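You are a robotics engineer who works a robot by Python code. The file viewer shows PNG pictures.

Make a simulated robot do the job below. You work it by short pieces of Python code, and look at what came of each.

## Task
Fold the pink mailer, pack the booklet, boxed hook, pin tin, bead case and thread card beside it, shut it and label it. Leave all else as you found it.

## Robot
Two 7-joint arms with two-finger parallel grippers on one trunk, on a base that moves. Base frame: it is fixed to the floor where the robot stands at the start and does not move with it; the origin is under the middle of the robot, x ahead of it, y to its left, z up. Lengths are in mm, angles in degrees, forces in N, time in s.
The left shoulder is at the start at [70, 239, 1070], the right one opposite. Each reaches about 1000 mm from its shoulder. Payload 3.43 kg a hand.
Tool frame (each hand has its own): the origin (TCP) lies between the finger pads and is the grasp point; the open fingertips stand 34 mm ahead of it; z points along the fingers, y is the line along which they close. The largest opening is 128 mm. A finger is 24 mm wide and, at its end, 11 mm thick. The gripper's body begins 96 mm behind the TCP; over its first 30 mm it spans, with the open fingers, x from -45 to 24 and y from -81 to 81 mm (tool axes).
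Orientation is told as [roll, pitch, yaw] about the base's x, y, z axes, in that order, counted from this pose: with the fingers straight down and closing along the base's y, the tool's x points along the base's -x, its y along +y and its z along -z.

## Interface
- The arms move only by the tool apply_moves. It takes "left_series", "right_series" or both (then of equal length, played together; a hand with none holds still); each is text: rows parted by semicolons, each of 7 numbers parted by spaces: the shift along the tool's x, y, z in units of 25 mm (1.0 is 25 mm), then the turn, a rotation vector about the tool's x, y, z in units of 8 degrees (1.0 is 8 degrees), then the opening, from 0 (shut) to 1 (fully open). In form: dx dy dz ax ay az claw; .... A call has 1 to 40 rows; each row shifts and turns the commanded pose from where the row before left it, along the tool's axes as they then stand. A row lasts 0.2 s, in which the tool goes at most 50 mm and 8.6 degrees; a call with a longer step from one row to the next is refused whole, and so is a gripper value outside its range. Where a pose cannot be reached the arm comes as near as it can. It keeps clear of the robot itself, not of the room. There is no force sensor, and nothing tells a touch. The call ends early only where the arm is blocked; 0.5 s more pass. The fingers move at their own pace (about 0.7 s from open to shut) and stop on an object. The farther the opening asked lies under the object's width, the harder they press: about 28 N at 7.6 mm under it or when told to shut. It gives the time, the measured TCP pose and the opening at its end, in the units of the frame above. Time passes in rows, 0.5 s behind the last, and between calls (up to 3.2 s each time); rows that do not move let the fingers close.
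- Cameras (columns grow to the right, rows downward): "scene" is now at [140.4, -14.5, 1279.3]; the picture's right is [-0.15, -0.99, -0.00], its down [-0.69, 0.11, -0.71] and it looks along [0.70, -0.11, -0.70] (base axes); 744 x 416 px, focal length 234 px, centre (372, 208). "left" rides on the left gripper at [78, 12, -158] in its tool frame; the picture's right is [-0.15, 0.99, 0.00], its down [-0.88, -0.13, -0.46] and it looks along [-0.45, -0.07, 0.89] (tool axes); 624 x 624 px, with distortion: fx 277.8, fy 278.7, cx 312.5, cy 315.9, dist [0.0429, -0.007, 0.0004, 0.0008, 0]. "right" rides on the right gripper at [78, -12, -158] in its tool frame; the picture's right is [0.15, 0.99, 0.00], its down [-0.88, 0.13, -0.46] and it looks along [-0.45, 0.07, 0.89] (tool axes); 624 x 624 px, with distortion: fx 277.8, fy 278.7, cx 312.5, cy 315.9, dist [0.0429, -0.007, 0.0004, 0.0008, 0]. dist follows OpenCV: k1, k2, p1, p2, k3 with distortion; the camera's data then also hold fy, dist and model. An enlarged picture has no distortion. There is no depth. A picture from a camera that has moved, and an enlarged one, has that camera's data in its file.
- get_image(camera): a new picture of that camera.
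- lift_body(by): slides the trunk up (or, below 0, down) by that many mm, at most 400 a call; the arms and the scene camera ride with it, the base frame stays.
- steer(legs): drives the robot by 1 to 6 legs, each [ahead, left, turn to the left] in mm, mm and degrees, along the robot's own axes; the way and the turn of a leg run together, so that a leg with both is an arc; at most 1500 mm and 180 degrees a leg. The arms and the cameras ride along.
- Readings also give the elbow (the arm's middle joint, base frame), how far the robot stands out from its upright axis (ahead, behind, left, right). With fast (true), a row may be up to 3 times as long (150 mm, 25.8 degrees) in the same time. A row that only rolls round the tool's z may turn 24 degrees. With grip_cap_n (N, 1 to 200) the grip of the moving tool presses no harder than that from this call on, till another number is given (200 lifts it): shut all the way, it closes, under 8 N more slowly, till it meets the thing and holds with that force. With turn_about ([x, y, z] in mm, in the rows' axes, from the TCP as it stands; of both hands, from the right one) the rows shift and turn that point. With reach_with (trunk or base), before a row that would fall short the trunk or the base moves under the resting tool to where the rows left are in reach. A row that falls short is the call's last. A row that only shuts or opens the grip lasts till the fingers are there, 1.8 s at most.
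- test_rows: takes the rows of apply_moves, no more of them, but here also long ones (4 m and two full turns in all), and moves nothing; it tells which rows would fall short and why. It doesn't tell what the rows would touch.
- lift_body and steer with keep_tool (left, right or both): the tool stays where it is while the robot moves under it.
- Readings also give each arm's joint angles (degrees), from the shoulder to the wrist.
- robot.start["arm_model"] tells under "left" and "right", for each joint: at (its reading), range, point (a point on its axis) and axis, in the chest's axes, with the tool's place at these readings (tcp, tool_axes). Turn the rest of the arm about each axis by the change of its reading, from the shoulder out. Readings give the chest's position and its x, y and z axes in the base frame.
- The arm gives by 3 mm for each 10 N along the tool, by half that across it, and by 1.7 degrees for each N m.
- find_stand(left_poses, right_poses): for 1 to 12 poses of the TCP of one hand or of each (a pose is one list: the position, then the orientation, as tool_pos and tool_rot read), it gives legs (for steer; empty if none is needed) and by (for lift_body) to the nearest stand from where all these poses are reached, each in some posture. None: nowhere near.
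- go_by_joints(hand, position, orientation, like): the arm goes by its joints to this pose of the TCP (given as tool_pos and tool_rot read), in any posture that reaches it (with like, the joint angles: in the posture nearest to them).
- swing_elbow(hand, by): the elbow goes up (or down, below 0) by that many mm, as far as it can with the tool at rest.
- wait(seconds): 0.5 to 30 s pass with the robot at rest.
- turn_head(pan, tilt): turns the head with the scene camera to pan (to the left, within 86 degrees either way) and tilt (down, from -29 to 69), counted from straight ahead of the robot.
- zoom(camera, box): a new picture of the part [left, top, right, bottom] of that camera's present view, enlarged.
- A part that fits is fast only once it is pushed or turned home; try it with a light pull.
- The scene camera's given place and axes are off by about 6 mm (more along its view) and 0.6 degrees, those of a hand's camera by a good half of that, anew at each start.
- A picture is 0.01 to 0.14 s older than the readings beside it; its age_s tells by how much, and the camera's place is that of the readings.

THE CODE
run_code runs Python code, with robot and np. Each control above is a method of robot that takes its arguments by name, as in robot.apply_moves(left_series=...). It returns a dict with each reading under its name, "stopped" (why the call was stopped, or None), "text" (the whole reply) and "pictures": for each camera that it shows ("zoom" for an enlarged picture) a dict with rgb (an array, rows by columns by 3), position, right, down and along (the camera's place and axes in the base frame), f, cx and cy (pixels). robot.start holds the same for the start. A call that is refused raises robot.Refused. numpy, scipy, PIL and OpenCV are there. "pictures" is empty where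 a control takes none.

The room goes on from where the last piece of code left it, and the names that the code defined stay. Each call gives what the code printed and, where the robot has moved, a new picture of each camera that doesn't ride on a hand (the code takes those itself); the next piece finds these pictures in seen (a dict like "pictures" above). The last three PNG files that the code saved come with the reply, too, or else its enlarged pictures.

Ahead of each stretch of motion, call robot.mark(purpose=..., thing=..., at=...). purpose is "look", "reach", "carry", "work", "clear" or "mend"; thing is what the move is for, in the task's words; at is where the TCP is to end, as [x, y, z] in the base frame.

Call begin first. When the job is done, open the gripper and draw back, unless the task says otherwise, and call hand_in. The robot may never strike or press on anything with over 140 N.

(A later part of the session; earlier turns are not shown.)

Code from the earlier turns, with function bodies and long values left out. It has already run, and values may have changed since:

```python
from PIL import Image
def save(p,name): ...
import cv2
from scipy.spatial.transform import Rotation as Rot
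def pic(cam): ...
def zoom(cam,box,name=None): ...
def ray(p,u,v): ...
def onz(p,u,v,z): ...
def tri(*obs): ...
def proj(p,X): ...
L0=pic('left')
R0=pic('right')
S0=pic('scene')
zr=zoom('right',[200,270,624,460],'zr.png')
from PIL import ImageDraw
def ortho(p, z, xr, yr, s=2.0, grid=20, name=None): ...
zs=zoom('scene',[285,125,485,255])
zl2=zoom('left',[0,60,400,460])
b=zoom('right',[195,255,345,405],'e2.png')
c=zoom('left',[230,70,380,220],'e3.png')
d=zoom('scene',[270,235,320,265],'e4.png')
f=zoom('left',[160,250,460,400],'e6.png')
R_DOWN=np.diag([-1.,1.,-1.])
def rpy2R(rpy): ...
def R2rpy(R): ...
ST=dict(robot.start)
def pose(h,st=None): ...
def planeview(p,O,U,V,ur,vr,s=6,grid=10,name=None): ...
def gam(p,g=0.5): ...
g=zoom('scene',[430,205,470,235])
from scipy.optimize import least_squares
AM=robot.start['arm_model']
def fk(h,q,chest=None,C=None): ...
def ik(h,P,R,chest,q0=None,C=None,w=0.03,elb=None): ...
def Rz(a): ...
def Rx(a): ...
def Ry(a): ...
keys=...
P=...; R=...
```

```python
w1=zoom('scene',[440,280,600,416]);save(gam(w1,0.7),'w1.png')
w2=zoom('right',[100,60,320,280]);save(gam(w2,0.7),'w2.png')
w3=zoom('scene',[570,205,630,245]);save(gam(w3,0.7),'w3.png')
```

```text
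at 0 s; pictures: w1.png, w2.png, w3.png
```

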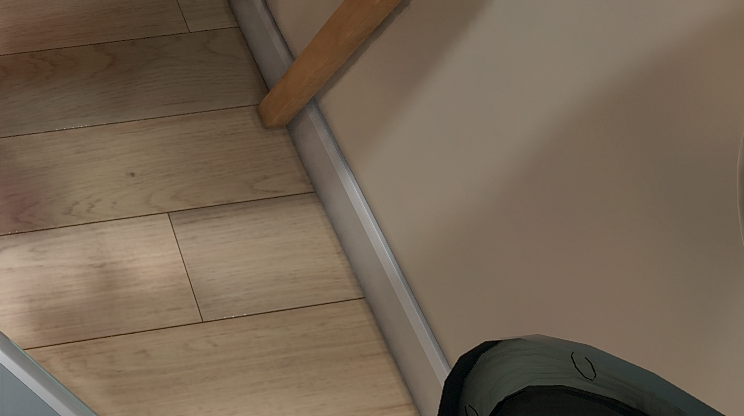

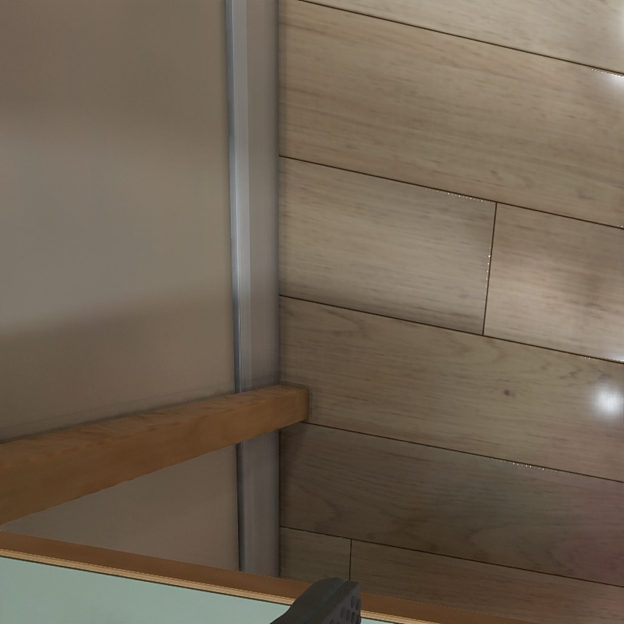

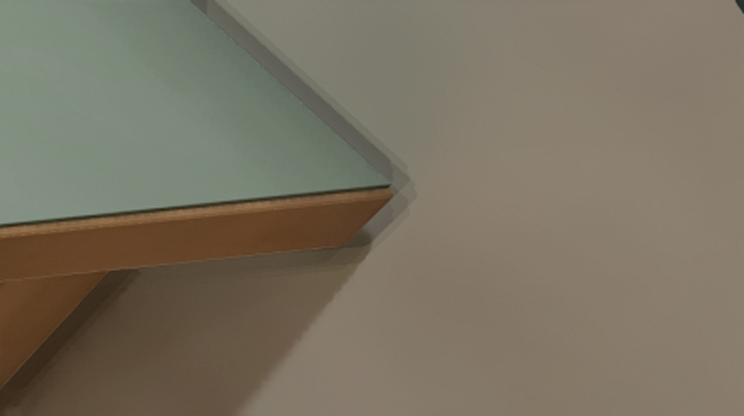

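```python
np.set_printoptions(precision=1,suppress=True,linewidth=160)
print(tri((w1,315,192),(w2,280,295)),onz(w1,315,192,0),onz(w2,280,295,0))
print(tri((w1,365,297),(w2,280,156)),onz(w1,365,297,0),onz(w2,280,156,0))
print(tri((w1,239,27),(w2,280,526)),onz(w1,239,27,0),onz(w2,280,526,0))
print(onz(w3,390,184,801))
r=robot.test_rows(right_series='-2 0 0 0 0 0 1')
print(r['text'])
```

```text
(array([ 395. , -676.4,   26.9]), [8.1, 8.1]) [ 394.8 -696.9    0. ] [ 401.8 -680.     0. ]
(array([ 258.2, -672.7,   26.5]), [8.8, 8.8]) [ 254.8 -694.1    0. ] [ 262.1 -675.1    0. ]
(array([ 661.7, -676. ,   50.1]), [7.6, 7.6]) [ 676.4 -707.2    0. ] [ 682.8 -689.9    0. ]
[ 467.5 -701.4  801. ]
every row is in reach
at 0 s; pictures: scene
```

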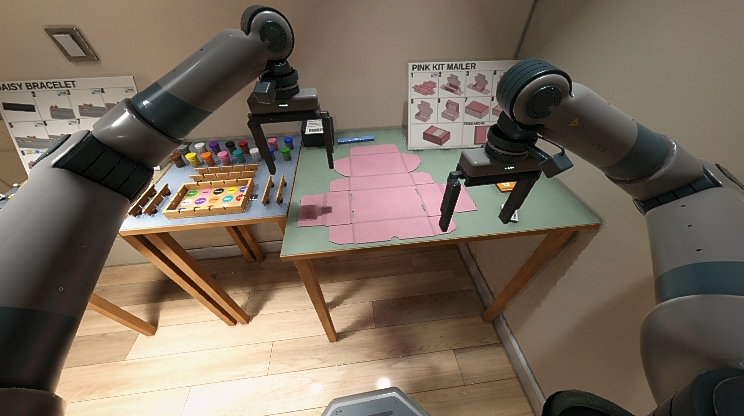

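```python
def upd(r,show=True):
    global ST
    ST={k:v for k,v in r.items() if k!='pictures'}
    if show:
        print('t',r['time_s'],'stopped',r['stopped'])
        for h in('left','right'):
            print(' ',h,r[h+'_tool_pos'],r[h+'_tool_rot'],'w',r[h+'_gripper_width'],'elb',r[h+'_elbow'],'q',np.round(r[h+'_joint angles']).astype(int).tolist())
        print('  chest',r['chest position'],'out',r['stands out'],'base',r['robot x, y, heading'])
    return r
robot.mark(purpose='reach',thing='pink mailer',at=[637,80,982])
r=upd(robot.lift_body(by=110,keep_tool='both'))
r=upd(robot.steer(legs=[[170,15,0]],keep_tool='left'))
print(r['text'])
```

```text
t 2.2 stopped None
  left [636.3, 80.1, 981.7] [0.1, 0.1, 0.0] w 128.2 elb [477.1, 364.1, 1123.2] q [80, 21, -68, 91, 80, -108, 67]
  right [438.4, -283.7, 929.7] [0.1, 0.2, 0.0] w 128.0 elb [306.7, -579.0, 1077.3] q [62, 56, -57, 134, -95, 107, -107]
  chest [5.4, -2.0, 1180.7] out [688.0, 299.0, 444.0, 662.0] base [2.2, -1.6, 0.0]
t 6.1 stopped None
  left [628.0, 80.4, 982.2] [0.1, 0.0, -0.1] w 128.2 elb [628.8, 397.5, 1095.1] q [76, 23, -66, 123, 88, -112, 97]
  right [598.6, -268.9, 930.9] [0.1, 0.1, -0.1] w 128.0 elb [467.7, -567.1, 1075.3] q [62, 56, -57, 134, -95, 107, -107]
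  chest [165.9, 14.6, 1179.2] out [545.0, 299.0, 454.0, 662.0] base [158.8, 19.0, -0.2]
time_s: 6.1
left_tool_pos: [628.0, 80.4, 982.2]
left_tool_rot: [0.1, 0.0, -0.1]
left_gripper_width: 128.2
left_joint angles: [75.9, 23.1, -66.3, 122.9, 88.4, -112.1, 96.8]
left_elbow: [628.8, 397.5, 1095.1]
right_tool_pos: [598.6, -268.9, 930.9]
right_tool_rot: [0.1, 0.1, -0.1]
right_gripper_width: 128.0
right_joint angles: [62.0, 56.4, -57.0, 134.2, -94.9, 106.8, -107.4]
right_elbow: [467.7, -567.1, 1075.3]
trunk travel left (down, up): [-660.0, 280.0]
robot x, y, heading: [158.8, 19.0, -0.2]
stands out: [545.0, 299.0, 454.0, 662.0]
chest position: [165.9, 14.6, 1179.2]
chest axes: [[1.0, -0.002, -0.0035], [0.002, 1.0, 0.0012], [0.0035, -0.0012, 1.0]]
head pan, tilt: [-8.8, 44.3]
at 6 s; pictures: scene
```

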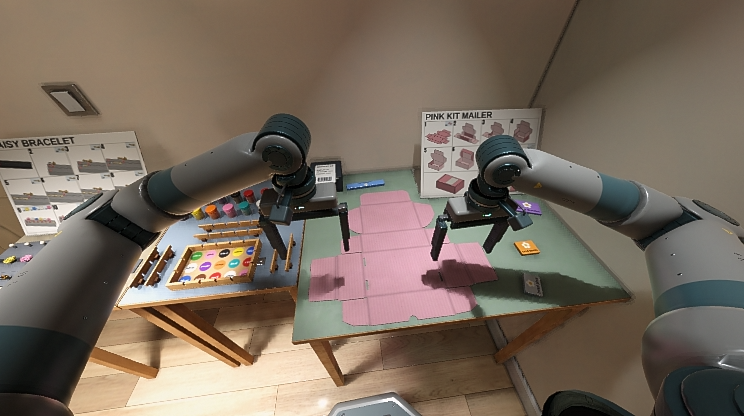

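```python
L1=pic('left');R1=pic('right');S1=pic('scene')
zs1=zoom('scene',[300,180,510,335]); zl1=zoom('left',[0,60,400,460]); zr1=zoom('right',[100,90,624,460])
ortho(zs1,804,(460,1020),(-420,180),2,20,'o1.png')
ortho(zl1,804,(460,860),(-320,180),2.4,20,'o2.png')
ortho(R1,804,(460,860),(-620,80),1.8,20,'o3.png');
```

```text
at 6 s; pictures: o1.png, o2.png, o3.png
```

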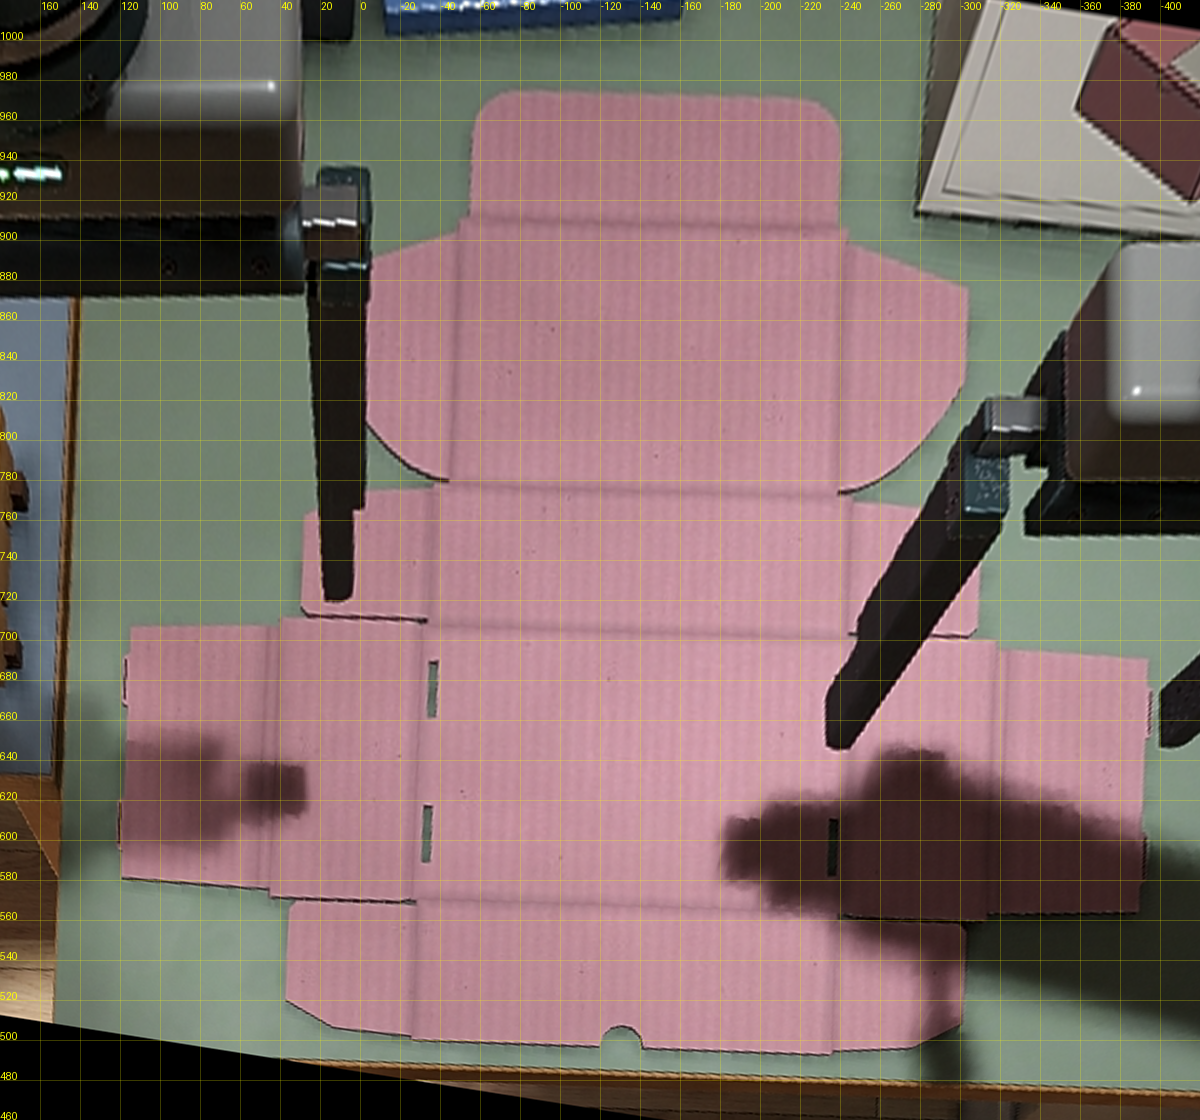

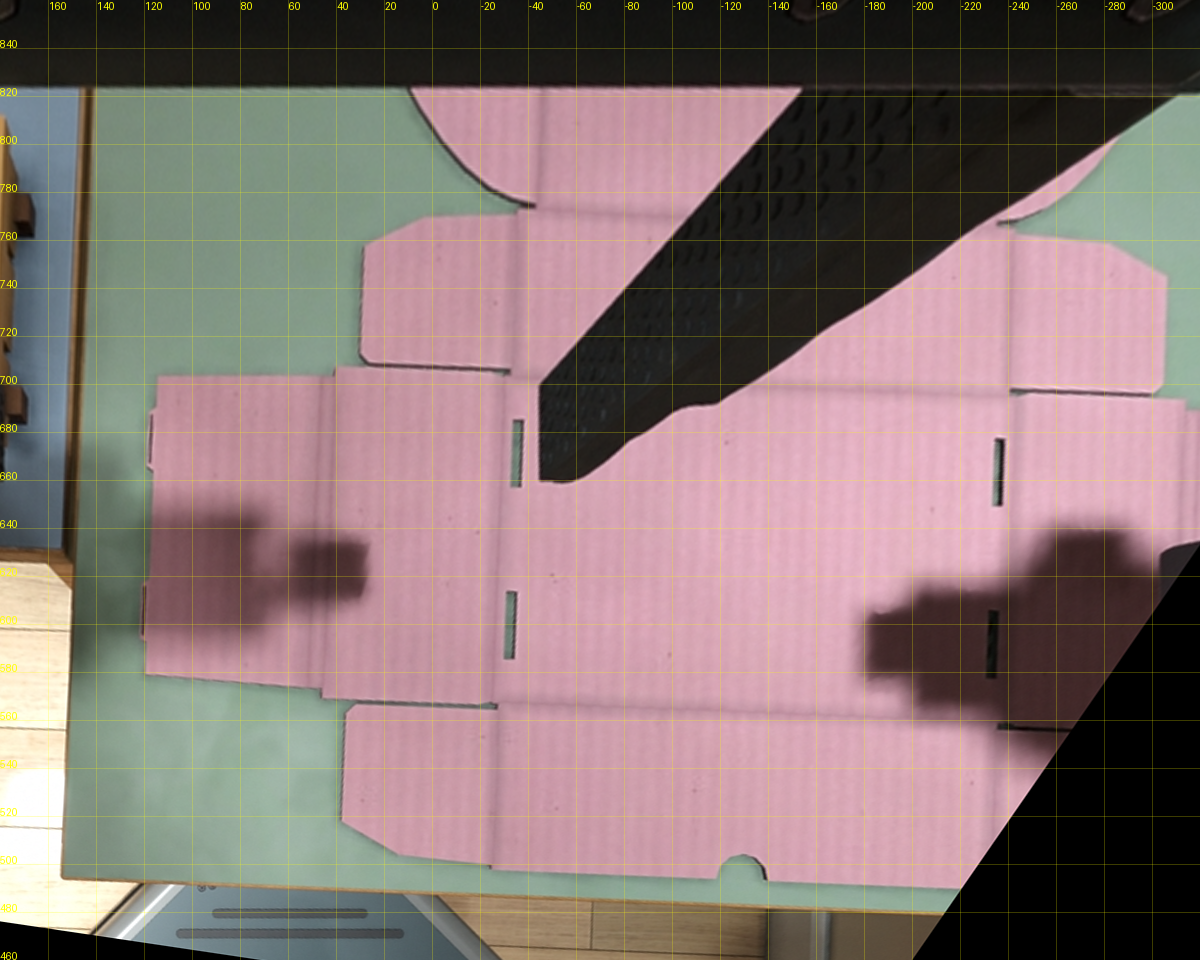

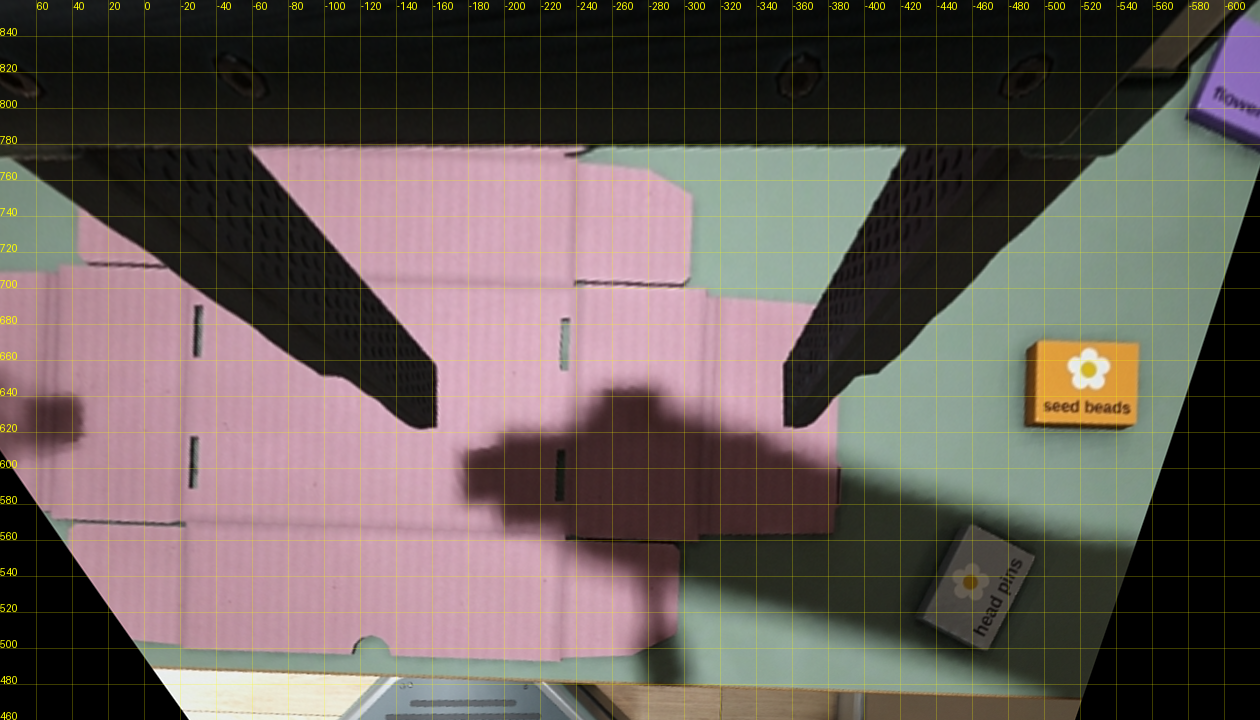

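```python
zoom('scene',[470,180,600,310],'g1.png')
zoom('scene',[300,152,390,202],'g2.png')
zoom('scene',[415,105,550,200],'g3.png');
```

```text
at 6 s; pictures: g1.png, g2.png, g3.png
```

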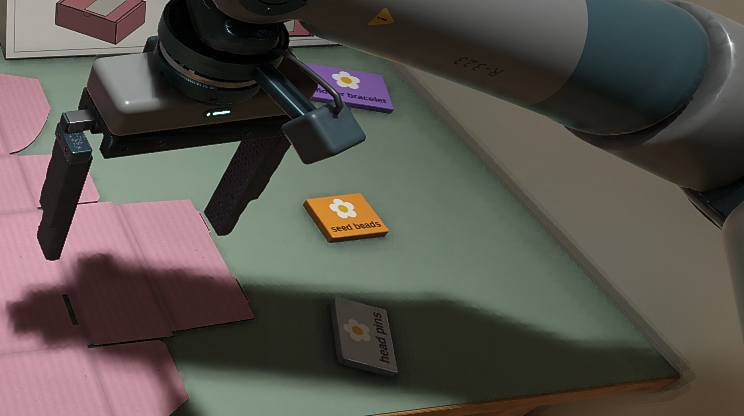

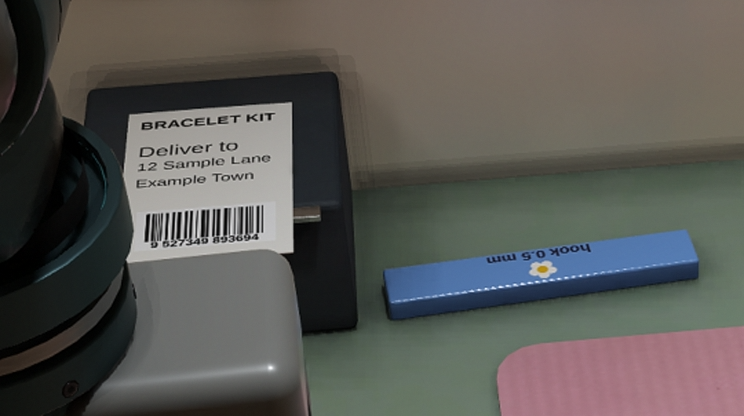

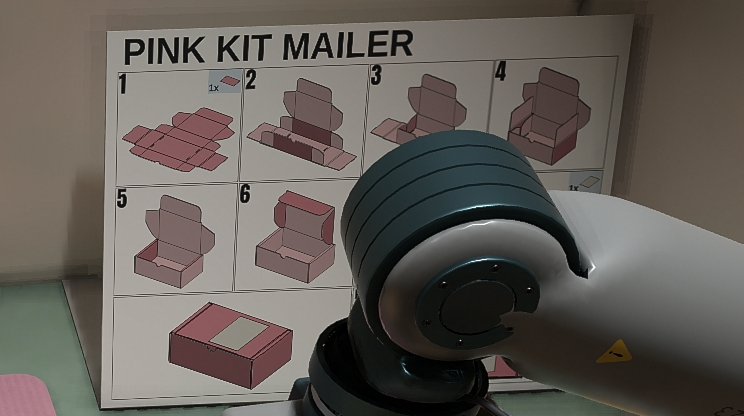

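```python
from scipy.spatial import cKDTree
from scipy.spatial.transform import Slerp
A=lambda *a: np.array(a[0] if len(a)==1 else a,float)
CMD={h:[*pose(h),128.0] for h in('left','right')}
def rang(R0_,R1_): return np.degrees(np.linalg.norm(Rot.from_matrix(R0_.T@R1_).as_rotvec()))
def rint(R0_,R1_,t): return R0_@Rot.from_rotvec(Rot.from_matrix(R0_.T@R1_).as_rotvec()*t).as_matrix()
def seg(a,b,v=30,vr=7,n=None,ease=False):
    n=n or max(1,int(np.ceil(max(np.linalg.norm(b[0]-a[0])/v,rang(a[1],b[1])/vr)*(1.4 if ease else 1))))
    out=[]
    for i in range(1,n+1):
        t=i/n
        if ease: t=0.5*t+0.5*(0.5-0.5*np.cos(np.pi*t))
        out.append([a[0]+(b[0]-a[0])*t,rint(a[1],b[1],t),a[2]+(b[2]-a[2])*t])
    return out
def flow(ws,v=40,vr=7.5,n=None,blend=40,vend=0.4):
    # smooth path through poses ws with rounded corners, slow at both ends
    ws=[[A(w[0]),w[1],float(w[2])] for w in ws]
    L=[max(np.linalg.norm(b[0]-a[0])/v,rang(a[1],b[1])/vr,abs(b[2]-a[2])/60,1e-3) for a,b in zip(ws,ws[1:])]
    S=np.concatenate([[0],np.cumsum(L)])
    def at(s):
        i=min(max(np.searchsorted(S,s,side='right')-1,0),len(L)-1);t=(s-S[i])/L[i];a,b=ws[i],ws[i+1]
        return [a[0]+(b[0]-a[0])*t,rint(a[1],b[1],t),a[2]+(b[2]-a[2])*t]
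    def sm(s):
        for i in range(1,len(ws)-1):
            r=min(blend/v,L[i-1]*0.5,L[i]*0.5)
            if r>0 and abs(s-S[i])<r:
                t=(s-S[i]+r)/(2*r);a,b,c=at(S[i]-r),ws[i],at(S[i]+r)
                return [(1-t)**2*a[0]+2*t*(1-t)*b[0]+t*t*c[0],rint(rint(a[1],b[1],t),rint(b[1],c[1],t),t),(1-t)**2*a[2]+2*t*(1-t)*b[2]+t*t*c[2]]
        return at(s)
    m=int(np.ceil(S[-1]+2*(1-vend)+0.5)); n=max(n or 0,m)
    wt=np.ones(n)
    if n>2: wt[0]=wt[-1]=vend
    if n>5: wt[1]=wt[-2]=min(1,vend+0.4)
    s=np.cumsum(wt)/wt.sum()*S[-1]
    return [sm(min(x,S[-1])) for x in s]
def rows(h,path,start=None):
    P,R,w=start or CMD[h];out=[]
    for p,r,ww in path:
        d=R.T@(p-P)/25;a=np.degrees(Rot.from_matrix(R.T@r).as_rotvec())/8
        out.append(' '.join('%.5f'%x for x in [*d,*a,min(1,max(0,ww/128))]));P,R=p,r
    return '; '.join(out)
def pad(l,r):
    n=max(len(l or []),len(r or []))
    f=lambda x: None if not x else list(x)+[x[-1]]*(n-len(x))
    return f(l),f(r)
def test(left=None,right=None):
    left,right=pad(left,right);kw={}
    k=max(1,int(np.ceil(len(left or right)/39)))
    sub=lambda x:x[k-1::k]+([x[-1]] if len(x)%k else [])
    if left: kw['left_series']=rows('left',sub(left))
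    if right: kw['right_series']=rows('right',sub(right))
    print('test:',robot.test_rows(**kw)['text'])
def go(left=None,right=None,show=True,**kw):
    left,right=pad(left,right);n=len(left or right)
    for i in range(0,n,40):
        k=dict(kw)
        if left: k['left_series']=rows('left',left[i:i+40])
        if right: k['right_series']=rows('right',right[i:i+40])
        r=robot.apply_moves(**k)
        upd(r,show and (i+40>=n or r['stopped']))
        for h,p in(('left',left),('right',right)):
            if p: CMD[h]=list(p[i:i+40][-1])
        if r['stopped']:
            print('STOPPED',r['text']);break
    if show:
        for h in('left','right'):
            P,R=pose(h);print('  ',h,'meas-cmd',P-CMD[h][0],np.degrees(Rot.from_matrix(R@CMD[h][1].T).as_rotvec()))
    return r
def boxpts(x,y,z,s=8):
    g=[np.linspace(a,b,max(2,int(np.ceil((b-a)/s))+1)) for a,b in(x,y,z)]
    G=np.stack(np.meshgrid(*g,indexing='ij'),-1);m=np.zeros(G.shape[:3],bool)
    m[[0,-1]]=True;m[:,[0,-1]]=True;m[:,:,[0,-1]]=True
    return G[m]
def sph(c,r,n=300):
    i=np.arange(n)+.5;ph=np.arccos(1-2*i/n);th=np.pi*(1+5**.5)*i
    return A(c)+r*np.stack([np.cos(th)*np.sin(ph),np.sin(th)*np.sin(ph),np.cos(ph)],1)
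def handpts(h,ps,fingers=True):
    P,R,w=ps;s=1 if h=='left' else -1;L=[]
    if fingers:
        for k in(1,-1):
            for x,y,z in[((-12,12),(w/2,w/2+11),(-9,34)),((-12,12),(w/2,w/2+17),(-85,-9))]:
                L.append(boxpts(x,y,z,5)*A(1,k,1))
    for k in(1,-1): L.append(boxpts((-14,14),(w/2,w/2+20),(-110,-85))*A(1,k,1))
    L+=[boxpts((-45,24),(-81,81),(-126,-96)),boxpts((-45,32),(-75,75),(-160,-126)),sph((0,0,-180),48),sph((0,0,-236),66),boxpts((56,108),(12*s-25,12*s+25),(-200,-146)),boxpts((30,70),(12*s-10,12*s+10),(-200,-175))]
    return np.concatenate(L)@R.T+P
def hh(l,r):
    l,r=pad(l or [CMD['left']],r or [CMD['right']])
    return np.array([cKDTree(handpts('left',a)).query(handpts('right',b))[0].min() for a,b in zip(l,r)]).round()
def arm(h,path,step=1):
    q=np.array(ST[h+'_joint angles']);ch=A(ST['chest position']);C=A(ST['chest axes']).T
    for i,p in enumerate(path):
        if i%step and i!=len(path)-1: continue
        q,e,el=ik(h,p[0],p[1],ch,q,C)
        print('  ',i,p[0].round(),q.round().astype(int).tolist(),round(e,1),el.round())
BX=dict(c=A(635,-134,0),yaw=-1.9); ZT=801.5; TH=2.3
def B(u,v,w): return BX['c']*A(1,1,0)+Rz(BX['yaw'])@A(u,v,0)+A(0,0,ZT+w)
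def toB(X): return Rz(-BX['yaw'])@(A(X)-BX['c']*A(1,1,0))-A(0,0,ZT)
def BR(R): return Rz(BX['yaw'])@R@R_DOWN
def at(pw,R,pt,w): return [A(pw)-R@A(pt),R,float(w)]
RH=BR(Rx(-45))
hold=lambda w_: at(B(18,-15,w_),RH,(0,10,33),0)
RW=BR(Ry(-3)@Rz(-90))
fr=lambda u,w_: at(B(u,-32,w_),RW,(0,-35,34),70)
pl=flow([CMD['left'],hold(45),hold(8)],n=15)
pr=flow([CMD['right'],fr(-145,60),fr(-145,8)],n=15)
print(len(pl),len(pr),hh(pl,pr))
print(hh([hold(0)],[fr(-68.5-70*np.cos(np.radians(t)),max(0,70*np.sin(np.radians(t))-5)) for t in range(0,121,15)]))
arm('left',pl,4);arm('right',pr,4);test(pl,pr)
```

```text
15 16 [179. 165. 145. 126. 109.  93.  79.  66.  55.  45.  38.  33.  35.  38.  36.  37.]
[32. 29. 26. 32. 34. 27. 25. 23. 20.]
   0 [629.  73. 979.] [75, 23, -66, 122, 87, -111, 96] 0.0 [ 628.  393. 1088.]
   4 [637.   3. 944.] [68, 21, -65, 120, 79, -98, 91] 0.0 [ 618.  379. 1037.]
   8 [646. -70. 908.] [59, 18, -64, 116, 71, -84, 85] 0.0 [595. 360. 976.]
   12 [ 653. -133.  864.] [50, 15, -63, 109, 66, -69, 76] 0.0 [564. 338. 920.]
   14 [ 653. -133.  840.] [48, 15, -64, 107, 65, -67, 74] 0.0 [554. 340. 909.]
   0 [ 596. -266.  930.] [62, 56, -57, 134, -95, 107, -104] 0.0 [ 469. -565. 1071.]
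   4 [ 574. -234.  920.] [60, 52, -57, 139, -97, 108, -70] 0.0 [ 484. -547. 1053.]
   8 [ 550. -202.  910.] [58, 47, -58, 143, -100, 110, -34] 0.0 [ 504. -519. 1028.]
   12 [ 527. -169.  899.] [56, 40, -59, 144, -101, 115, 1] 14.3 [ 528. -476.  998.]
   15 [ 522. -162.  845.] [48, 39, -62, 144, -114, 114, 3] 7.1 [ 499. -474.  955.]
test: right hand would fall short: row 11, 12, 13 (row 11: joint 4 at its end (1 is at the shoulder); short by 12.0 mm and 7.0 degrees; the last pose is in reach with the trunk moved by 50.0 mm; with reach_with the robot looks for a place from which the rows are in reach)
at 6 s; pictures: scene
```

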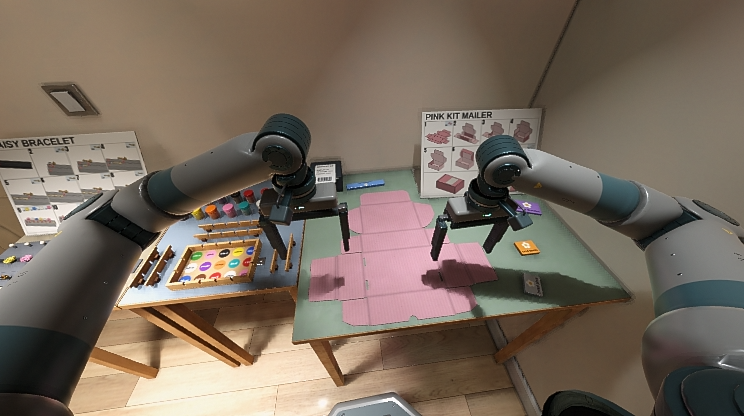

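```python
ch0=A(ST['chest position'])
for dz in (70,100):
    ch=ch0+A(0,0,dz);print(dz)
    for h,n,ps in [('right','front',fr(-145,60)),('right','front',fr(-145,0)),('right','frontend',fr(-45,60)),('right','back',at(B(342,0,0),BR(Ry(3)@Rz(-90)),(0,35,34),70)),
        ('right','top',at(B(68,0,250),BR(Rz(-90)),(0,0,34),0)),('right','top2',at(B(-20,0,240),BR(Ry(-20)@Rz(-90)),(0,0,34),0)),('right','side',at(B(0,-262,0),BR(np.eye(3)),(0,-35,34),70)),('left','hold',hold(0)),('left','side',at(B(0,262,0),BR(np.eye(3)),(0,35,34),70))]:
        q,e,el=ik(h,ps[0],ps[1],ch,ST[h+'_joint angles']);print('  ',h,n,ps[0].round(),q.round().astype(int).tolist(),round(e,1),el.round())
```

```text
70
   right front [ 522. -162.  897.] [42, 39, -60, 144, -119, 115, 0] 2.2 [ 480. -472. 1003.]
   right front [ 522. -162.  837.] [28, 37, -55, 140, -132, 115, -12] 0.0 [ 420. -462.  946.]
   right frontend [ 622. -166.  897.] [43, 36, -52, 128, -120, 115, -16] 0.0 [ 494. -454. 1000.]
   right back [ 944. -144.  837.] [70, 8, -67, 35, -116, 87, -64] 0.1 [ 639. -254. 1118.]
   right top [ 703. -136. 1086.] [77, 32, -60, 113, -92, 115, -11] 0.0 [ 603. -427. 1180.]
   right top2 [ 603. -133. 1073.] [77, 34, -65, 144, -102, 115, 13] 1.4 [ 596. -440. 1181.]
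   right side [ 627. -361.  836.] [46, 65, -65, 118, -113, 85, -128] 0.0 [ 392. -599. 1116.]
   left hold [ 653. -133.  832.] [44, 16, -69, 101, 64, -59, 67] 0.0 [533. 345. 957.]
   left side [643.  93. 836.] [60, 27, -82, 114, 63, -95, 82] 0.0 [ 576.  424. 1056.]
100
   right front [ 522. -162.  897.] [36, 39, -58, 142, -126, 115, -5] 0.0 [ 452. -470. 1005.]
   right front [ 522. -162.  837.] [22, 36, -51, 137, -139, 114, -18] 0.0 [ 387. -453.  952.]
   right frontend [ 622. -166.  897.] [39, 35, -52, 127, -125, 113, -19] 0.0 [ 477. -452. 1011.]
   right back [ 944. -144.  837.] [69, 6, -68, 29, -115, 84, -67] 0.1 [ 637. -237. 1140.]
   right top [ 703. -136. 1086.] [72, 32, -59, 113, -96, 115, -12] 0.0 [ 598. -426. 1182.]
   right top2 [ 603. -133. 1073.] [72, 34, -66, 144, -108, 115, 11] 3.8 [ 589. -441. 1181.]
   right side [ 627. -361.  836.] [44, 64, -67, 116, -115, 82, -128] 0.0 [ 391. -595. 1134.]
   left hold [ 653. -133.  832.] [42, 16, -71, 98, 64, -56, 64] 0.0 [524. 343. 978.]
   left side [643.  93. 836.] [58, 27, -84, 112, 61, -92, 80] 0.0 [ 569.  423. 1074.]
at 6 s; pictures: none, as the robot has not moved
```

```python
robot.mark(purpose='reach',thing='pink mailer',at=hold(8)[0].tolist())
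r=upd(robot.lift_body(by=90,keep_tool='both'))
CMD={h:[*pose(h),128.0] for h in('left','right')}
pl=flow([CMD['left'],hold(40),hold(8)],n=16)
pr=flow([CMD['right'],fr(-145,35),fr(-145,8)],n=16)
print(len(pl),len(pr),hh(pl,pr))
def ok(left=None,right=None):
    left,right=pad(left,right);kw={}
    k=max(1,int(np.ceil(len(left or right)/39)))
    sub=lambda x:x[k-1::k]+([x[-1]] if len(x)%k else [])
    if left: kw['left_series']=rows('left',sub(left))
    if right: kw['right_series']=rows('right',sub(right))
    t=robot.test_rows(**kw)['text'];print('test:',t)
    return t.startswith('every row is in reach')
if ok(pl,pr):
    r=go(pl,pr)
    L2=pic('left');R2=pic('right');save(L2,'l.png');save(R2,'r.png')
```

```text
t 8.1 stopped None
  left [628.2, 81.8, 980.8] [0.1, 0.1, 0.0] w 128.2 elb [605.9, 406.3, 1127.2] q [68, 25, -72, 123, 77, -107, 93]
  right [601.5, -269.4, 930.4] [0.1, 0.1, -0.1] w 128.0 elb [445.2, -566.8, 1124.6] q [52, 57, -62, 132, -108, 99, -111]
  chest [167.2, 13.9, 1269.1] out [539.0, 299.0, 464.0, 662.0] base [158.7, 19.0, -0.2]
16 16 [181. 168. 149. 132. 116. 101.  87.  74.  63.  53.  45.  38.  35.  35.  37.  37.]
test: every row is in reach
t 12.7 stopped None
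  left [650.7, -134.5, 841.8] [-45.0, 0.1, -1.9] w 0.0 elb [537.5, 352.0, 981.7] q [46, 17, -73, 101, 64, -56, 69]
  right [519.6, -160.7, 848.3] [2.9, -0.3, -91.6] w 69.8 elb [477.5, -493.1, 1040.9] q [46, 43, -78, 140, -129, 101, 1]
  chest [166.7, 15.5, 1268.6] out [548.0, 299.0, 404.0, 584.0] base [158.7, 19.0, -0.2]
   left meas-cmd [-2.3 -1.2  1.9] [ 0.   0.1 -0. ]
   right meas-cmd [-2.6  1.6  3. ] [-0.3  0.1  0.3]
at 13 s; pictures: scene, l.png, r.png
```

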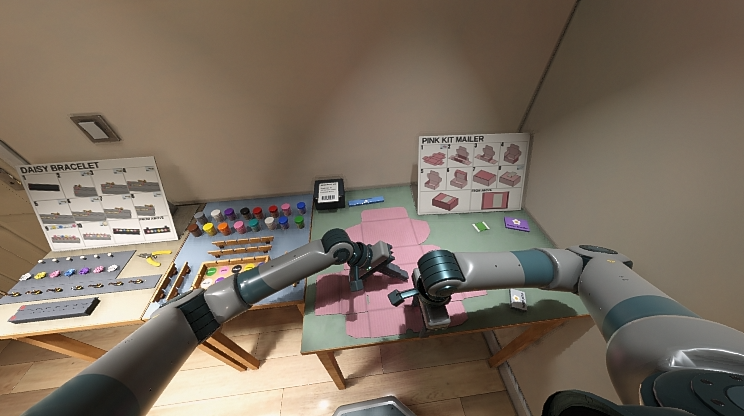

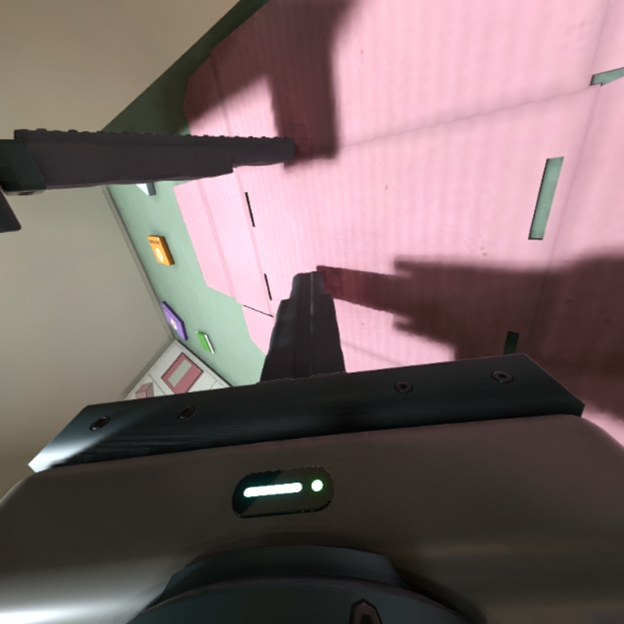

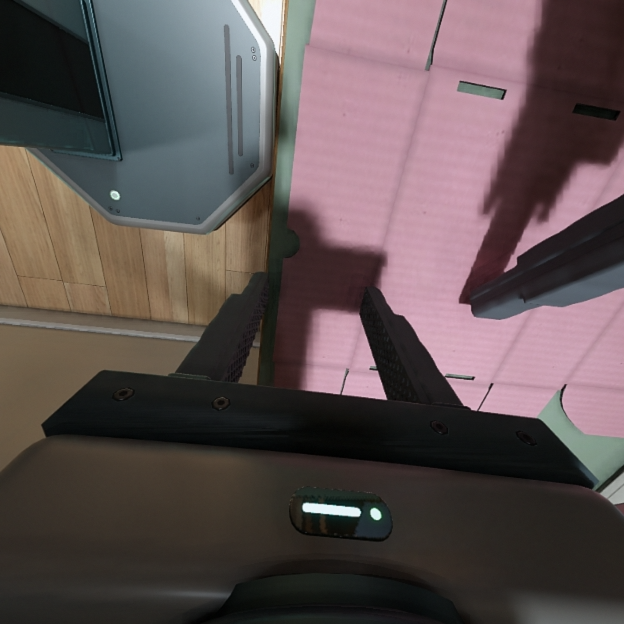

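```python
S2=pic('scene')
zb2=zoom('scene',[412,165,532,220],'g1.png')
zg2=zoom('scene',[460,205,550,245],'g2.png')
zp2=zoom('scene',[305,170,395,220],'g3.png')
def toolfrom(p,h):
    s=1 if h=='left' else -1
    Cw=np.stack([p['right'],p['down'],p['along']],1)
    return Cw
for h,p,p0 in(('left',L2,L0),('right',R2,R0)):
    P0,R0_=pose(h,robot.start)
    Cw0=np.stack([p0['right'],p0['down'],p0['along']],1);Ct=R0_.T@Cw0;ct=R0_.T@(p0['position']-P0)
    Cw=np.stack([p['right'],p['down'],p['along']],1);Rn=Cw@Ct.T;Pn=p['position']-Rn@ct
    print(h,ct,Pn,R2rpy(Rn),CMD[h][0])
```

```text
left [  78.5   11.6 -158.7] [ 652.  -133.5  842.6] [-44.8   0.2  -1.8] [ 653.  -133.3  839.9]
right [  77.1  -12.  -159.5] [ 520.5 -159.7  846.3] [  2.9  -0.2 -91.6] [ 522.2 -162.3  845.3]
at 13 s; pictures: g1.png, g2.png, g3.png
```

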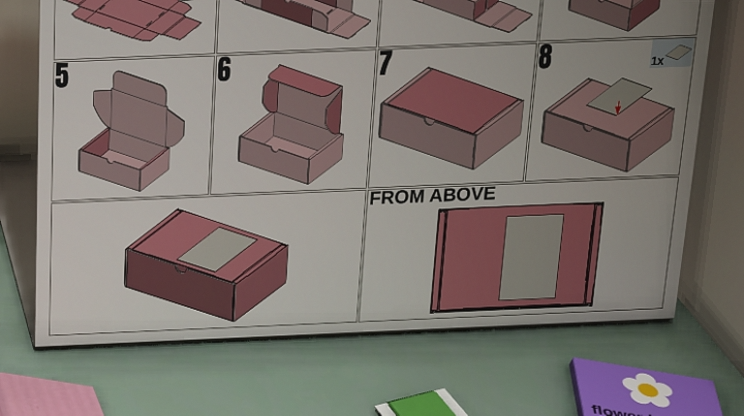

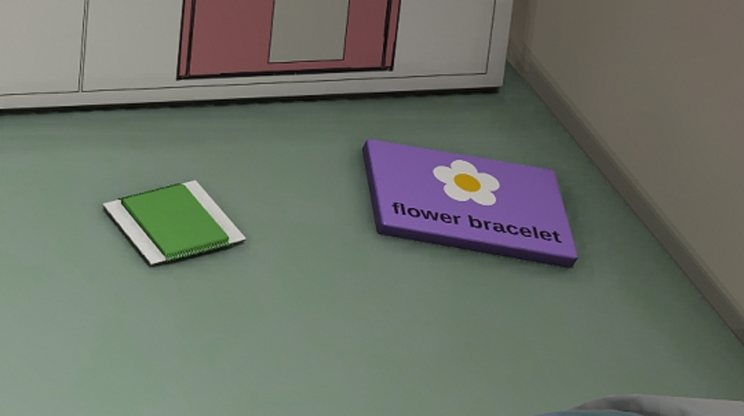

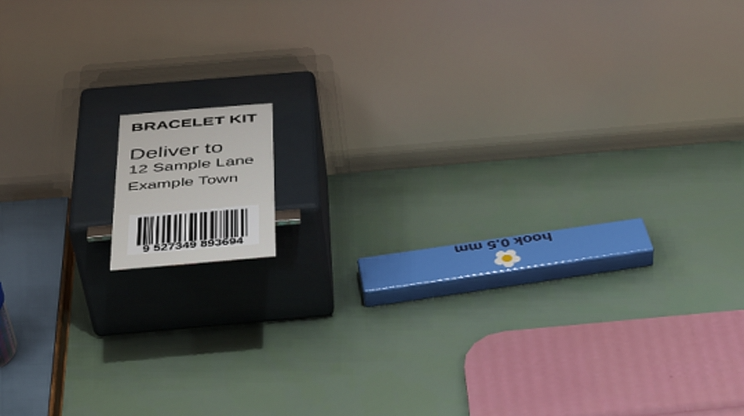

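```python
def pink(rgb):
    f=rgb.astype(np.float32)+2
    a=(f[...,0]-f[...,1])/(f.sum(-1)+30)
    return np.clip((a+0.0)/0.06,0,1)
def patch(p,x,y,z,r,s=4):
    n=int(2*r*s)+1
    yy,xx=np.meshgrid(y+r-np.arange(n)/s,x+r-np.arange(n)/s)
    P=np.stack([xx.ravel(),yy.ravel(),np.full(xx.size,z)],1)
    if ((P-p['position'])@p['along']).min()<20: return None
    uv=proj(p,P).reshape(n,n,2).astype(np.float32);H,W=p['rgb'].shape[:2]
    c=uv[n//2,n//2]
    if not(8<c[0]<W-8 and 8<c[1]<H-8): return None
    return pink(cv2.remap(p['rgb'],uv[...,0],uv[...,1],cv2.INTER_LINEAR,borderMode=cv2.BORDER_REPLICATE))
F=[(675,-36),(603,-33),(668,-238),(596,-236),(581,119),(706,115),(573,46),(709,41),(514,28),(568,34),(502,-131),(503,-290),(564,-389),(691,-393),(712,29),(703,-307),(756,-303),(569,-27),(710,-33),(703,-245),(562,-237),(779,-43),(774,-239),(562,-305),(698,-319)]
views={'S0':(zs,'scene',0),'S1':(zs1,'scene',1),'L0':(zl2,'left',0),'L1':(zl1,'left',1),'R0':(zr,'right',0),'R1':(zr1,'right',1),'L2':(L2,'left',1),'R2':(R2,'right',1)}
OBS=[]
for j,(x,y) in enumerate(F):
    ref=zs1
    if j in(3,12,20,23,11): ref=zs
    T=patch(ref,x,y,804,16)
    row=[]
    for k,(p,cam,st) in views.items():
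        I=patch(p,x,y,804,26)
        if I is None: continue
        m=cv2.matchTemplate(I,T,cv2.TM_CCOEFF_NORMED);i0,j0=np.unravel_index(m.argmax(),m.shape)
        if m.max()>0.86 and 0<i0<m.shape[0]-1 and 0<j0<m.shape[1]-1:
            X=A(x-(i0-40)/4,y-(j0-40)/4,804);OBS.append((j,k,proj(p,X)[0]));row.append('%s(%.1f,%.1f)'%(k,X[0]-x,X[1]-y))
    print(j,(x,y),' '.join(row))
zoom('left',[270,240,370,340]);save(gam(zoom('left',[270,240,370,340])),'l.png');save(gam(zoom('right',[225,220,425,420])),'r.png')
```

```text
0 (675, -36) S0(-2.8,1.2) S1(0.0,0.0) R1(0.8,5.5) R2(1.0,1.5)
1 (603, -33) S0(-2.5,1.2) S1(0.0,0.0) L0(-4.0,1.2) L1(-3.2,1.0) R1(0.2,5.0) L2(-2.2,-0.2) R2(1.0,0.8)
2 (668, -238) S1(0.0,0.0)
3 (596, -236) S0(0.0,0.0) S1(1.8,-2.0) L0(-3.8,1.2) L1(-2.8,1.0) R0(1.0,1.8) R1(1.5,3.0)
4 (581, 119) S0(-3.5,0.8) S1(0.0,0.0) L0(-3.0,0.5) L1(-2.0,-0.2) R0(0.5,5.8)
5 (706, 115) S0(-3.5,0.8) S1(0.0,0.0) L0(-4.5,0.5) L1(-3.8,-0.2) R1(1.8,8.8)
6 (573, 46) S0(-3.2,1.0) S1(0.0,0.0) L0(-3.2,0.5) L1(-2.2,0.2) R0(0.2,4.5) R1(0.5,5.8)
7 (709, 41) S0(-3.2,1.2) S1(0.0,0.0) L0(-4.8,0.8) L1(-4.2,0.2) R1(1.5,6.8)
8 (514, 28) S0(-2.8,0.8) S1(0.0,0.0) L0(-3.2,0.8) L1(-2.0,0.5) R0(0.5,4.0)
9 (568, 34) S0(-3.0,1.0) S1(0.0,0.0) L0(-3.2,0.5) L1(-2.2,0.2) R0(0.2,4.2) R1(1.2,6.0)
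10 (502, -131) S0(-1.8,1.2) S1(0.0,0.0) L0(-3.5,1.5) L1(-2.5,1.8) R1(0.5,3.8) R2(1.8,1.2)
11 (503, -290) S0(0.0,0.0) S1(0.0,-1.5) R0(0.0,2.8) R1(0.2,4.0) L2(-5.5,-4.0)
12 (564, -389) S0(0.0,0.0) S1(-0.2,-3.0) R0(-0.2,3.8) R1(0.0,3.5)
13 (691, -393) S1(0.0,0.0) L2(-8.0,2.5)
14 (712, 29) S0(-3.0,1.2) S1(0.0,0.0) L0(-4.8,1.0) L1(-4.2,0.2) R1(1.5,6.8)
15 (703, -307) S0(-0.8,2.0) S1(0.0,0.0) L0(-7.0,4.2) L1(-6.5,4.5) R1(-0.5,6.0) L2(-7.2,2.0)
16 (756, -303) S1(0.0,0.0)
17 (569, -27) S1(0.0,0.0)
18 (710, -33) 
19 (703, -245) S1(0.0,0.0)
20 (562, -237) 
21 (779, -43) S0(-3.2,2.5) S1(0.0,0.0) L0(-5.5,0.2) L1(-5.2,-0.2)
22 (774, -239) S0(-1.8,1.5) S1(0.0,0.0) R2(1.2,3.0)
23 (562, -305) S0(0.0,0.0)
24 (698, -319) S0(-0.5,2.0) S1(0.0,0.0) L0(-7.0,4.5) L1(-6.5,4.5) R1(-0.5,6.0) L2(-7.2,2.5)
at 13 s; pictures: l.png, r.png
```

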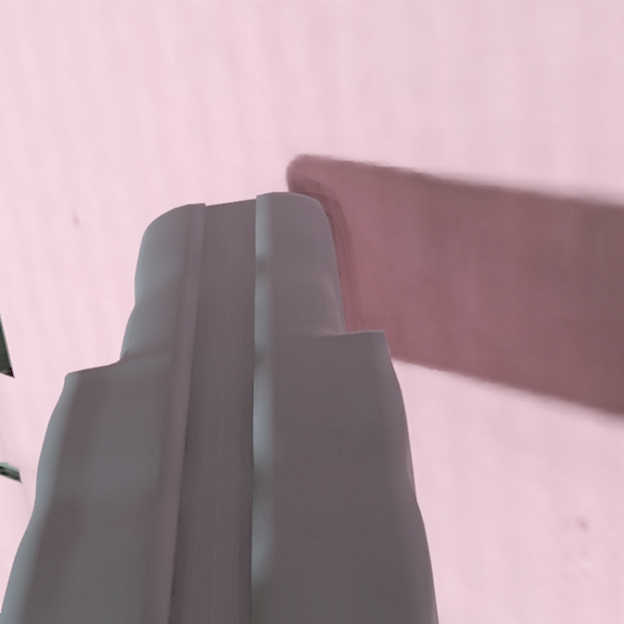

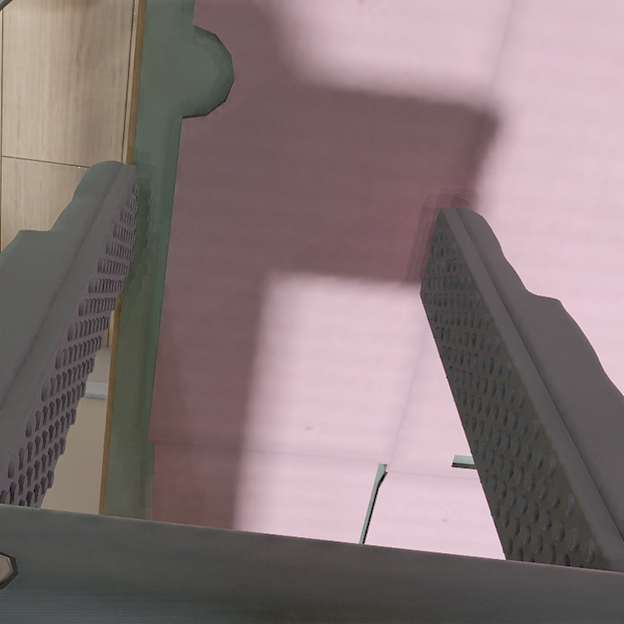

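```python
zl2t=zoom('left',[270,240,370,340]);zr2t=zoom('right',[225,220,425,420])
MOUNT={'left':(A(78,12,-158),),'right':(A(78,-12,-158),)}
def camaxes(p): return np.stack([p['right'],p['down'],p['along']],1)
CT={h:pose(h,robot.start)[1].T@camaxes(p) for h,p in(('left',L0),('right',R0))}
def corr(p,e,dp=None,dr=None):
    q=dict(p);C=camaxes(p);Cn=C@Rot.from_rotvec(np.radians(e[3:6])).as_matrix();pos=p['position']+C@e[:3]
    if dp is not None: pos=pos+dp;Cn=Rot.from_rotvec(np.radians(dr)).as_matrix()@Cn
    q['position']=pos;q['right'],q['down'],q['along']=Cn.T;return q
def intool(p,h):
    q=dict(p);q['position']=MOUNT[h][0];q['right'],q['down'],q['along']=CT[h].T;return q
TIPS=[('right',zr2t,(137,166),(1,-35)),('right',zr2t,(441,208),(1,35)),('right',zr2t,(420,290),(-1,35)),('left',zl2t,(230,202),(1,0)),
      ('left',f,(125,229),(1,-64)),('left',f,(144,286),(-1,-64)),('left',f,(496,176),(1,64)),('right',b,(139,52),(1,-64)),('right',b,(139,180),(-1,-64))]
vk=list(views);ci={'scene':0,'left':1,'right':2}
cnt=np.bincount([o[0] for o in OBS],minlength=len(F));OB=[o for o in OBS if cnt[o[0]]>1]
def unpack(x):
    return x[:18].reshape(3,6),x[18:18+6*len(vk)].reshape(-1,6),x[18+6*len(vk):18+6*len(vk)+6],x[24+6*len(vk):].reshape(-1,2)
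def res(x,pr=False):
    E,V,g,XY=unpack(x);r=[]
    cams={k:corr(views[k][0],E[ci[views[k][1]]],V[i,:3],V[i,3:]) for i,k in enumerate(vk)}
    for j,k,uv in OB:
        X=A(F[j][0]+XY[j,0],F[j][1]+XY[j,1],804+g[3])
        if views[k][2]==0: X=Rz(g[2])@(X-A(160,0,0))+A(160+g[0],g[1],0)
        c=cams[k];dist=np.linalg.norm(X-c['position'])
        r.append((proj(c,X)[0]-uv)*dist/c['f']/0.5)
    for h,p,uv,(sx,y) in TIPS:
        c=corr(intool(p,h),E[ci[h]]);r.append((proj(c,A(sx*(11.5+g[4]),y,34+g[5]))[0]-uv)*200/c['f']/0.5)
    if pr: print(np.round(np.array(r)*0.5,1).tolist())
    r+=[E[0]/A(4,4,6,.4,.4,.4),E[1]/A(2.5,2.5,3,.3,.3,.3),E[2]/A(2.5,2.5,3,.3,.3,.3),(V/A(.8,.8,.8,.08,.08,.08)).ravel(),g/A(3,3,.3,10,1,.7),XY.ravel()/30]
    return np.concatenate(r)
x0=np.zeros(24+6*len(vk)+2*len(F))
s=least_squares(res,x0,loss='soft_l1',f_scale=2)
np.set_printoptions(precision=2,suppress=True,linewidth=160)
E,V,g,XY=unpack(s.x);print(E);print(V);print(g);res(s.x,True)
cov=np.linalg.inv(s.jac.T@s.jac);print('sd z',np.sqrt(np.diag(cov))[18+6*len(vk):24+6*len(vk)])
PW=np.array(F)+XY;print(PW.round(1).tolist())
```

```text
[[ 2.09 -2.01  1.87 -0.18 -0.15  0.55]
 [ 1.57  2.7   0.84 -0.3   0.05  0.18]
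 [-0.29 -0.68  0.49  0.2  -0.46  0.33]]
[[-0.05  0.1   0.66  0.01 -0.02 -0.02]
 [ 0.11 -0.19 -0.62  0.01  0.03  0.01]
 [ 0.27 -0.61 -0.06 -0.03  0.02  0.03]
 [-0.3   0.14  0.73  0.01  0.04 -0.01]
 [-0.2   0.59  0.4   0.02 -0.01  0.02]
 [ 0.21 -0.39 -0.55 -0.04  0.02  0.02]
 [-0.37  0.41 -1.02  0.04 -0.07  0.01]
 [ 0.32 -0.07  0.37 -0.01 -0.02 -0.05]]
[-0.33 -1.17  0.1  -2.04 -0.11 -0.39]
[[-0.2, -0.0], [0.0, -0.0], [0.1, 0.2], [-0.2, 0.1], [-0.0, 0.0], [0.1, 0.1], [-0.3, -0.0], [-0.2, 0.1], [0.0, 0.3], [-0.3, -0.3], [0.2, -0.4], [0.0, -0.3], [0.1, 0.2], [-0.3, 0.3], [-0.0, -0.2], [0.6, 0.2], [-0.1, 0.1], [0.0, -0.0], [-0.1, 0.1], [-0.1, -0.0], [0.2, -0.0], [-0.1, 0.0], [-0.5, 0.5], [-0.2, 0.3], [-0.1, 0.2], [-0.0, 0.2], [-0.5, -0.1], [0.1, -0.3], [0.1, 0.0], [0.1, -0.1], [-0.1, -0.1], [-0.0, 0.1], [0.1, 0.1], [-0.0, 0.1], [-0.0, 0.1], [-0.1, 0.1], [-0.1, 0.3], [0.2, -0.0], [-0.1, -0.1], [0.0, -0.0], [-0.0, 0.2], [-0.1, 0.1], [0.1, -0.4], [0.1, -0.3], [0.0, -0.2], [0.2, 0.1], [0.1, 0.1], [-0.0, 0.3], [0.0, -0.8], [-0.1, -0.3], [0.0, -0.2], [-0.1, -0.2], [-0.3, -0.1], [0.3, 0.1], [0.4, 0.1], [0.0, 0.4], [-0.0, -0.1], [-0.0, 0.2], [-0.8, 0.3], [1.5, -0.6], [0.7, 0.0], [-0.6, -0.2], [-0.3, -0.3], [0.4, 0.0], [0.1, 0.2], [0.0, 0.2], [-0.1, 0.2], [-0.1, 0.0], [-0.3, 0.1], [0.0, 0.2], [0.0, -0.0], [-0.1, 0.2], [0.1, 0.0], [0.2, -0.0], [-0.1, -0.0], [-0.1, -0.2], [-0.1, 0.4], [1.1, -0.4], [0.4, -0.2], [0.6, -0.4], [0.7, -0.3], [-0.7, -0.1], [0.1, -0.0], [-0.2, 0.3], [-0.0, 0.2], [0.1, 0.0], [0.1, 0.0], [0.1, -0.0], [-0.0, -0.2], [-0.4, 0.3], [0.5, 0.1], [-0.3, -0.4], [-0.2, 0.6], [0.2, 0.3], [0.2, 0.0], [0.0, 0.2], [-0.5, -0.2], [-0.1, 0.3], [-0.1, -0.7]]
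sd z [0.75 0.88 0.07 1.04 0.22 0.65]
[[676.3, -35.0], [604.3, -31.7], [668.0, -238.0], [597.0, -236.1], [583.7, 120.9], [708.6, 116.4], [575.0, 47.5], [711.0, 41.9], [515.8, 29.8], [570.1, 35.5], [502.7, -129.2], [502.4, -288.9], [562.2, -388.3], [688.2, -390.1], [713.9, 29.9], [701.2, -305.0], [756.0, -303.0], [569.0, -27.0], [710.0, -33.0], [703.0, -245.0], [562.0, -237.0], [780.3, -42.9], [772.7, -237.9], [562.0, -305.0], [696.2, -317.0]]
at 13 s; pictures: 064_zoom.png, 065_zoom.png
```

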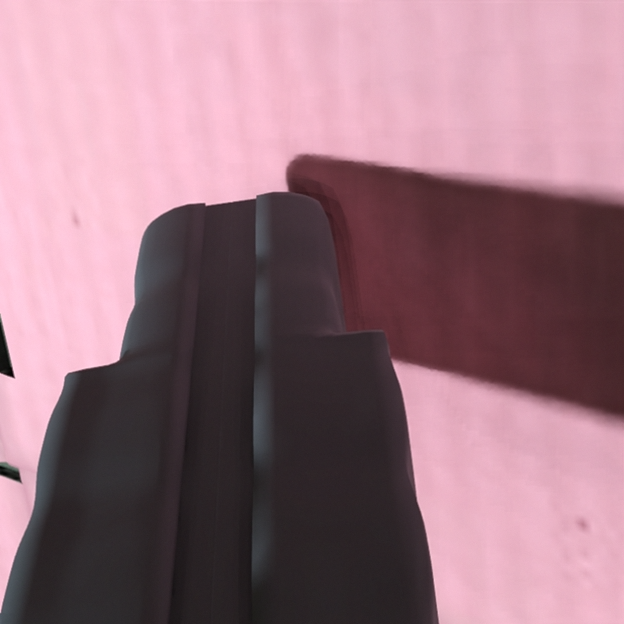

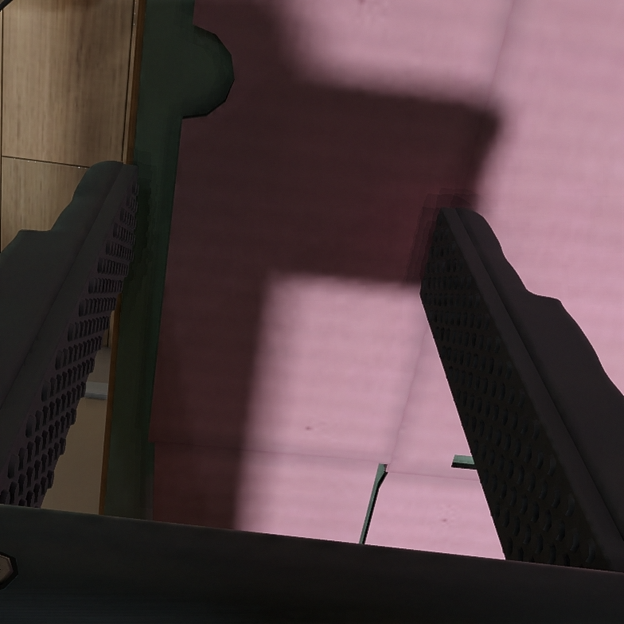

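```python
CAL={'scene':E[0].copy(),'left':E[1].copy(),'right':E[2].copy()}
def pic(cam): return corr(robot.get_image(camera=cam)['pictures'][cam],CAL[cam])
def zoom(cam,box,name=None,g=1):
    p=corr(robot.zoom(camera=cam,box=[float(b) for b in box])['pictures']['zoom'],CAL[cam])
    if name: save(gam(p,g),name)
    return p
ZT=800.0
BX=dict(c=A(636.3,-134.5,0),yaw=-2.28)
def bview(p,w,ur,vr,s=2.5,name='o.png',grid=10):
    # up=+u, right=-v ; labels are -v and -u
    return planeview(p,B(0,0,w),-Rz(BX['yaw'])[:,1],-Rz(BX['yaw'])[:,0],(-vr[1],-vr[0]),(-ur[1],-ur[0]),s,grid,name)
c1=corr(zs1,E[0],V[1,:3],V[1,3:])
bview(c1,2,(-160,350),(-270,270),2.6,'o1.png',20)
c2=corr(zl1,E[1],V[3,:3],V[3,3:])
bview(c2,2,(-150,150),(-20,270),4.5,'o2.png',10);
```

```text
at 13 s; pictures: o1.png, o2.png
```

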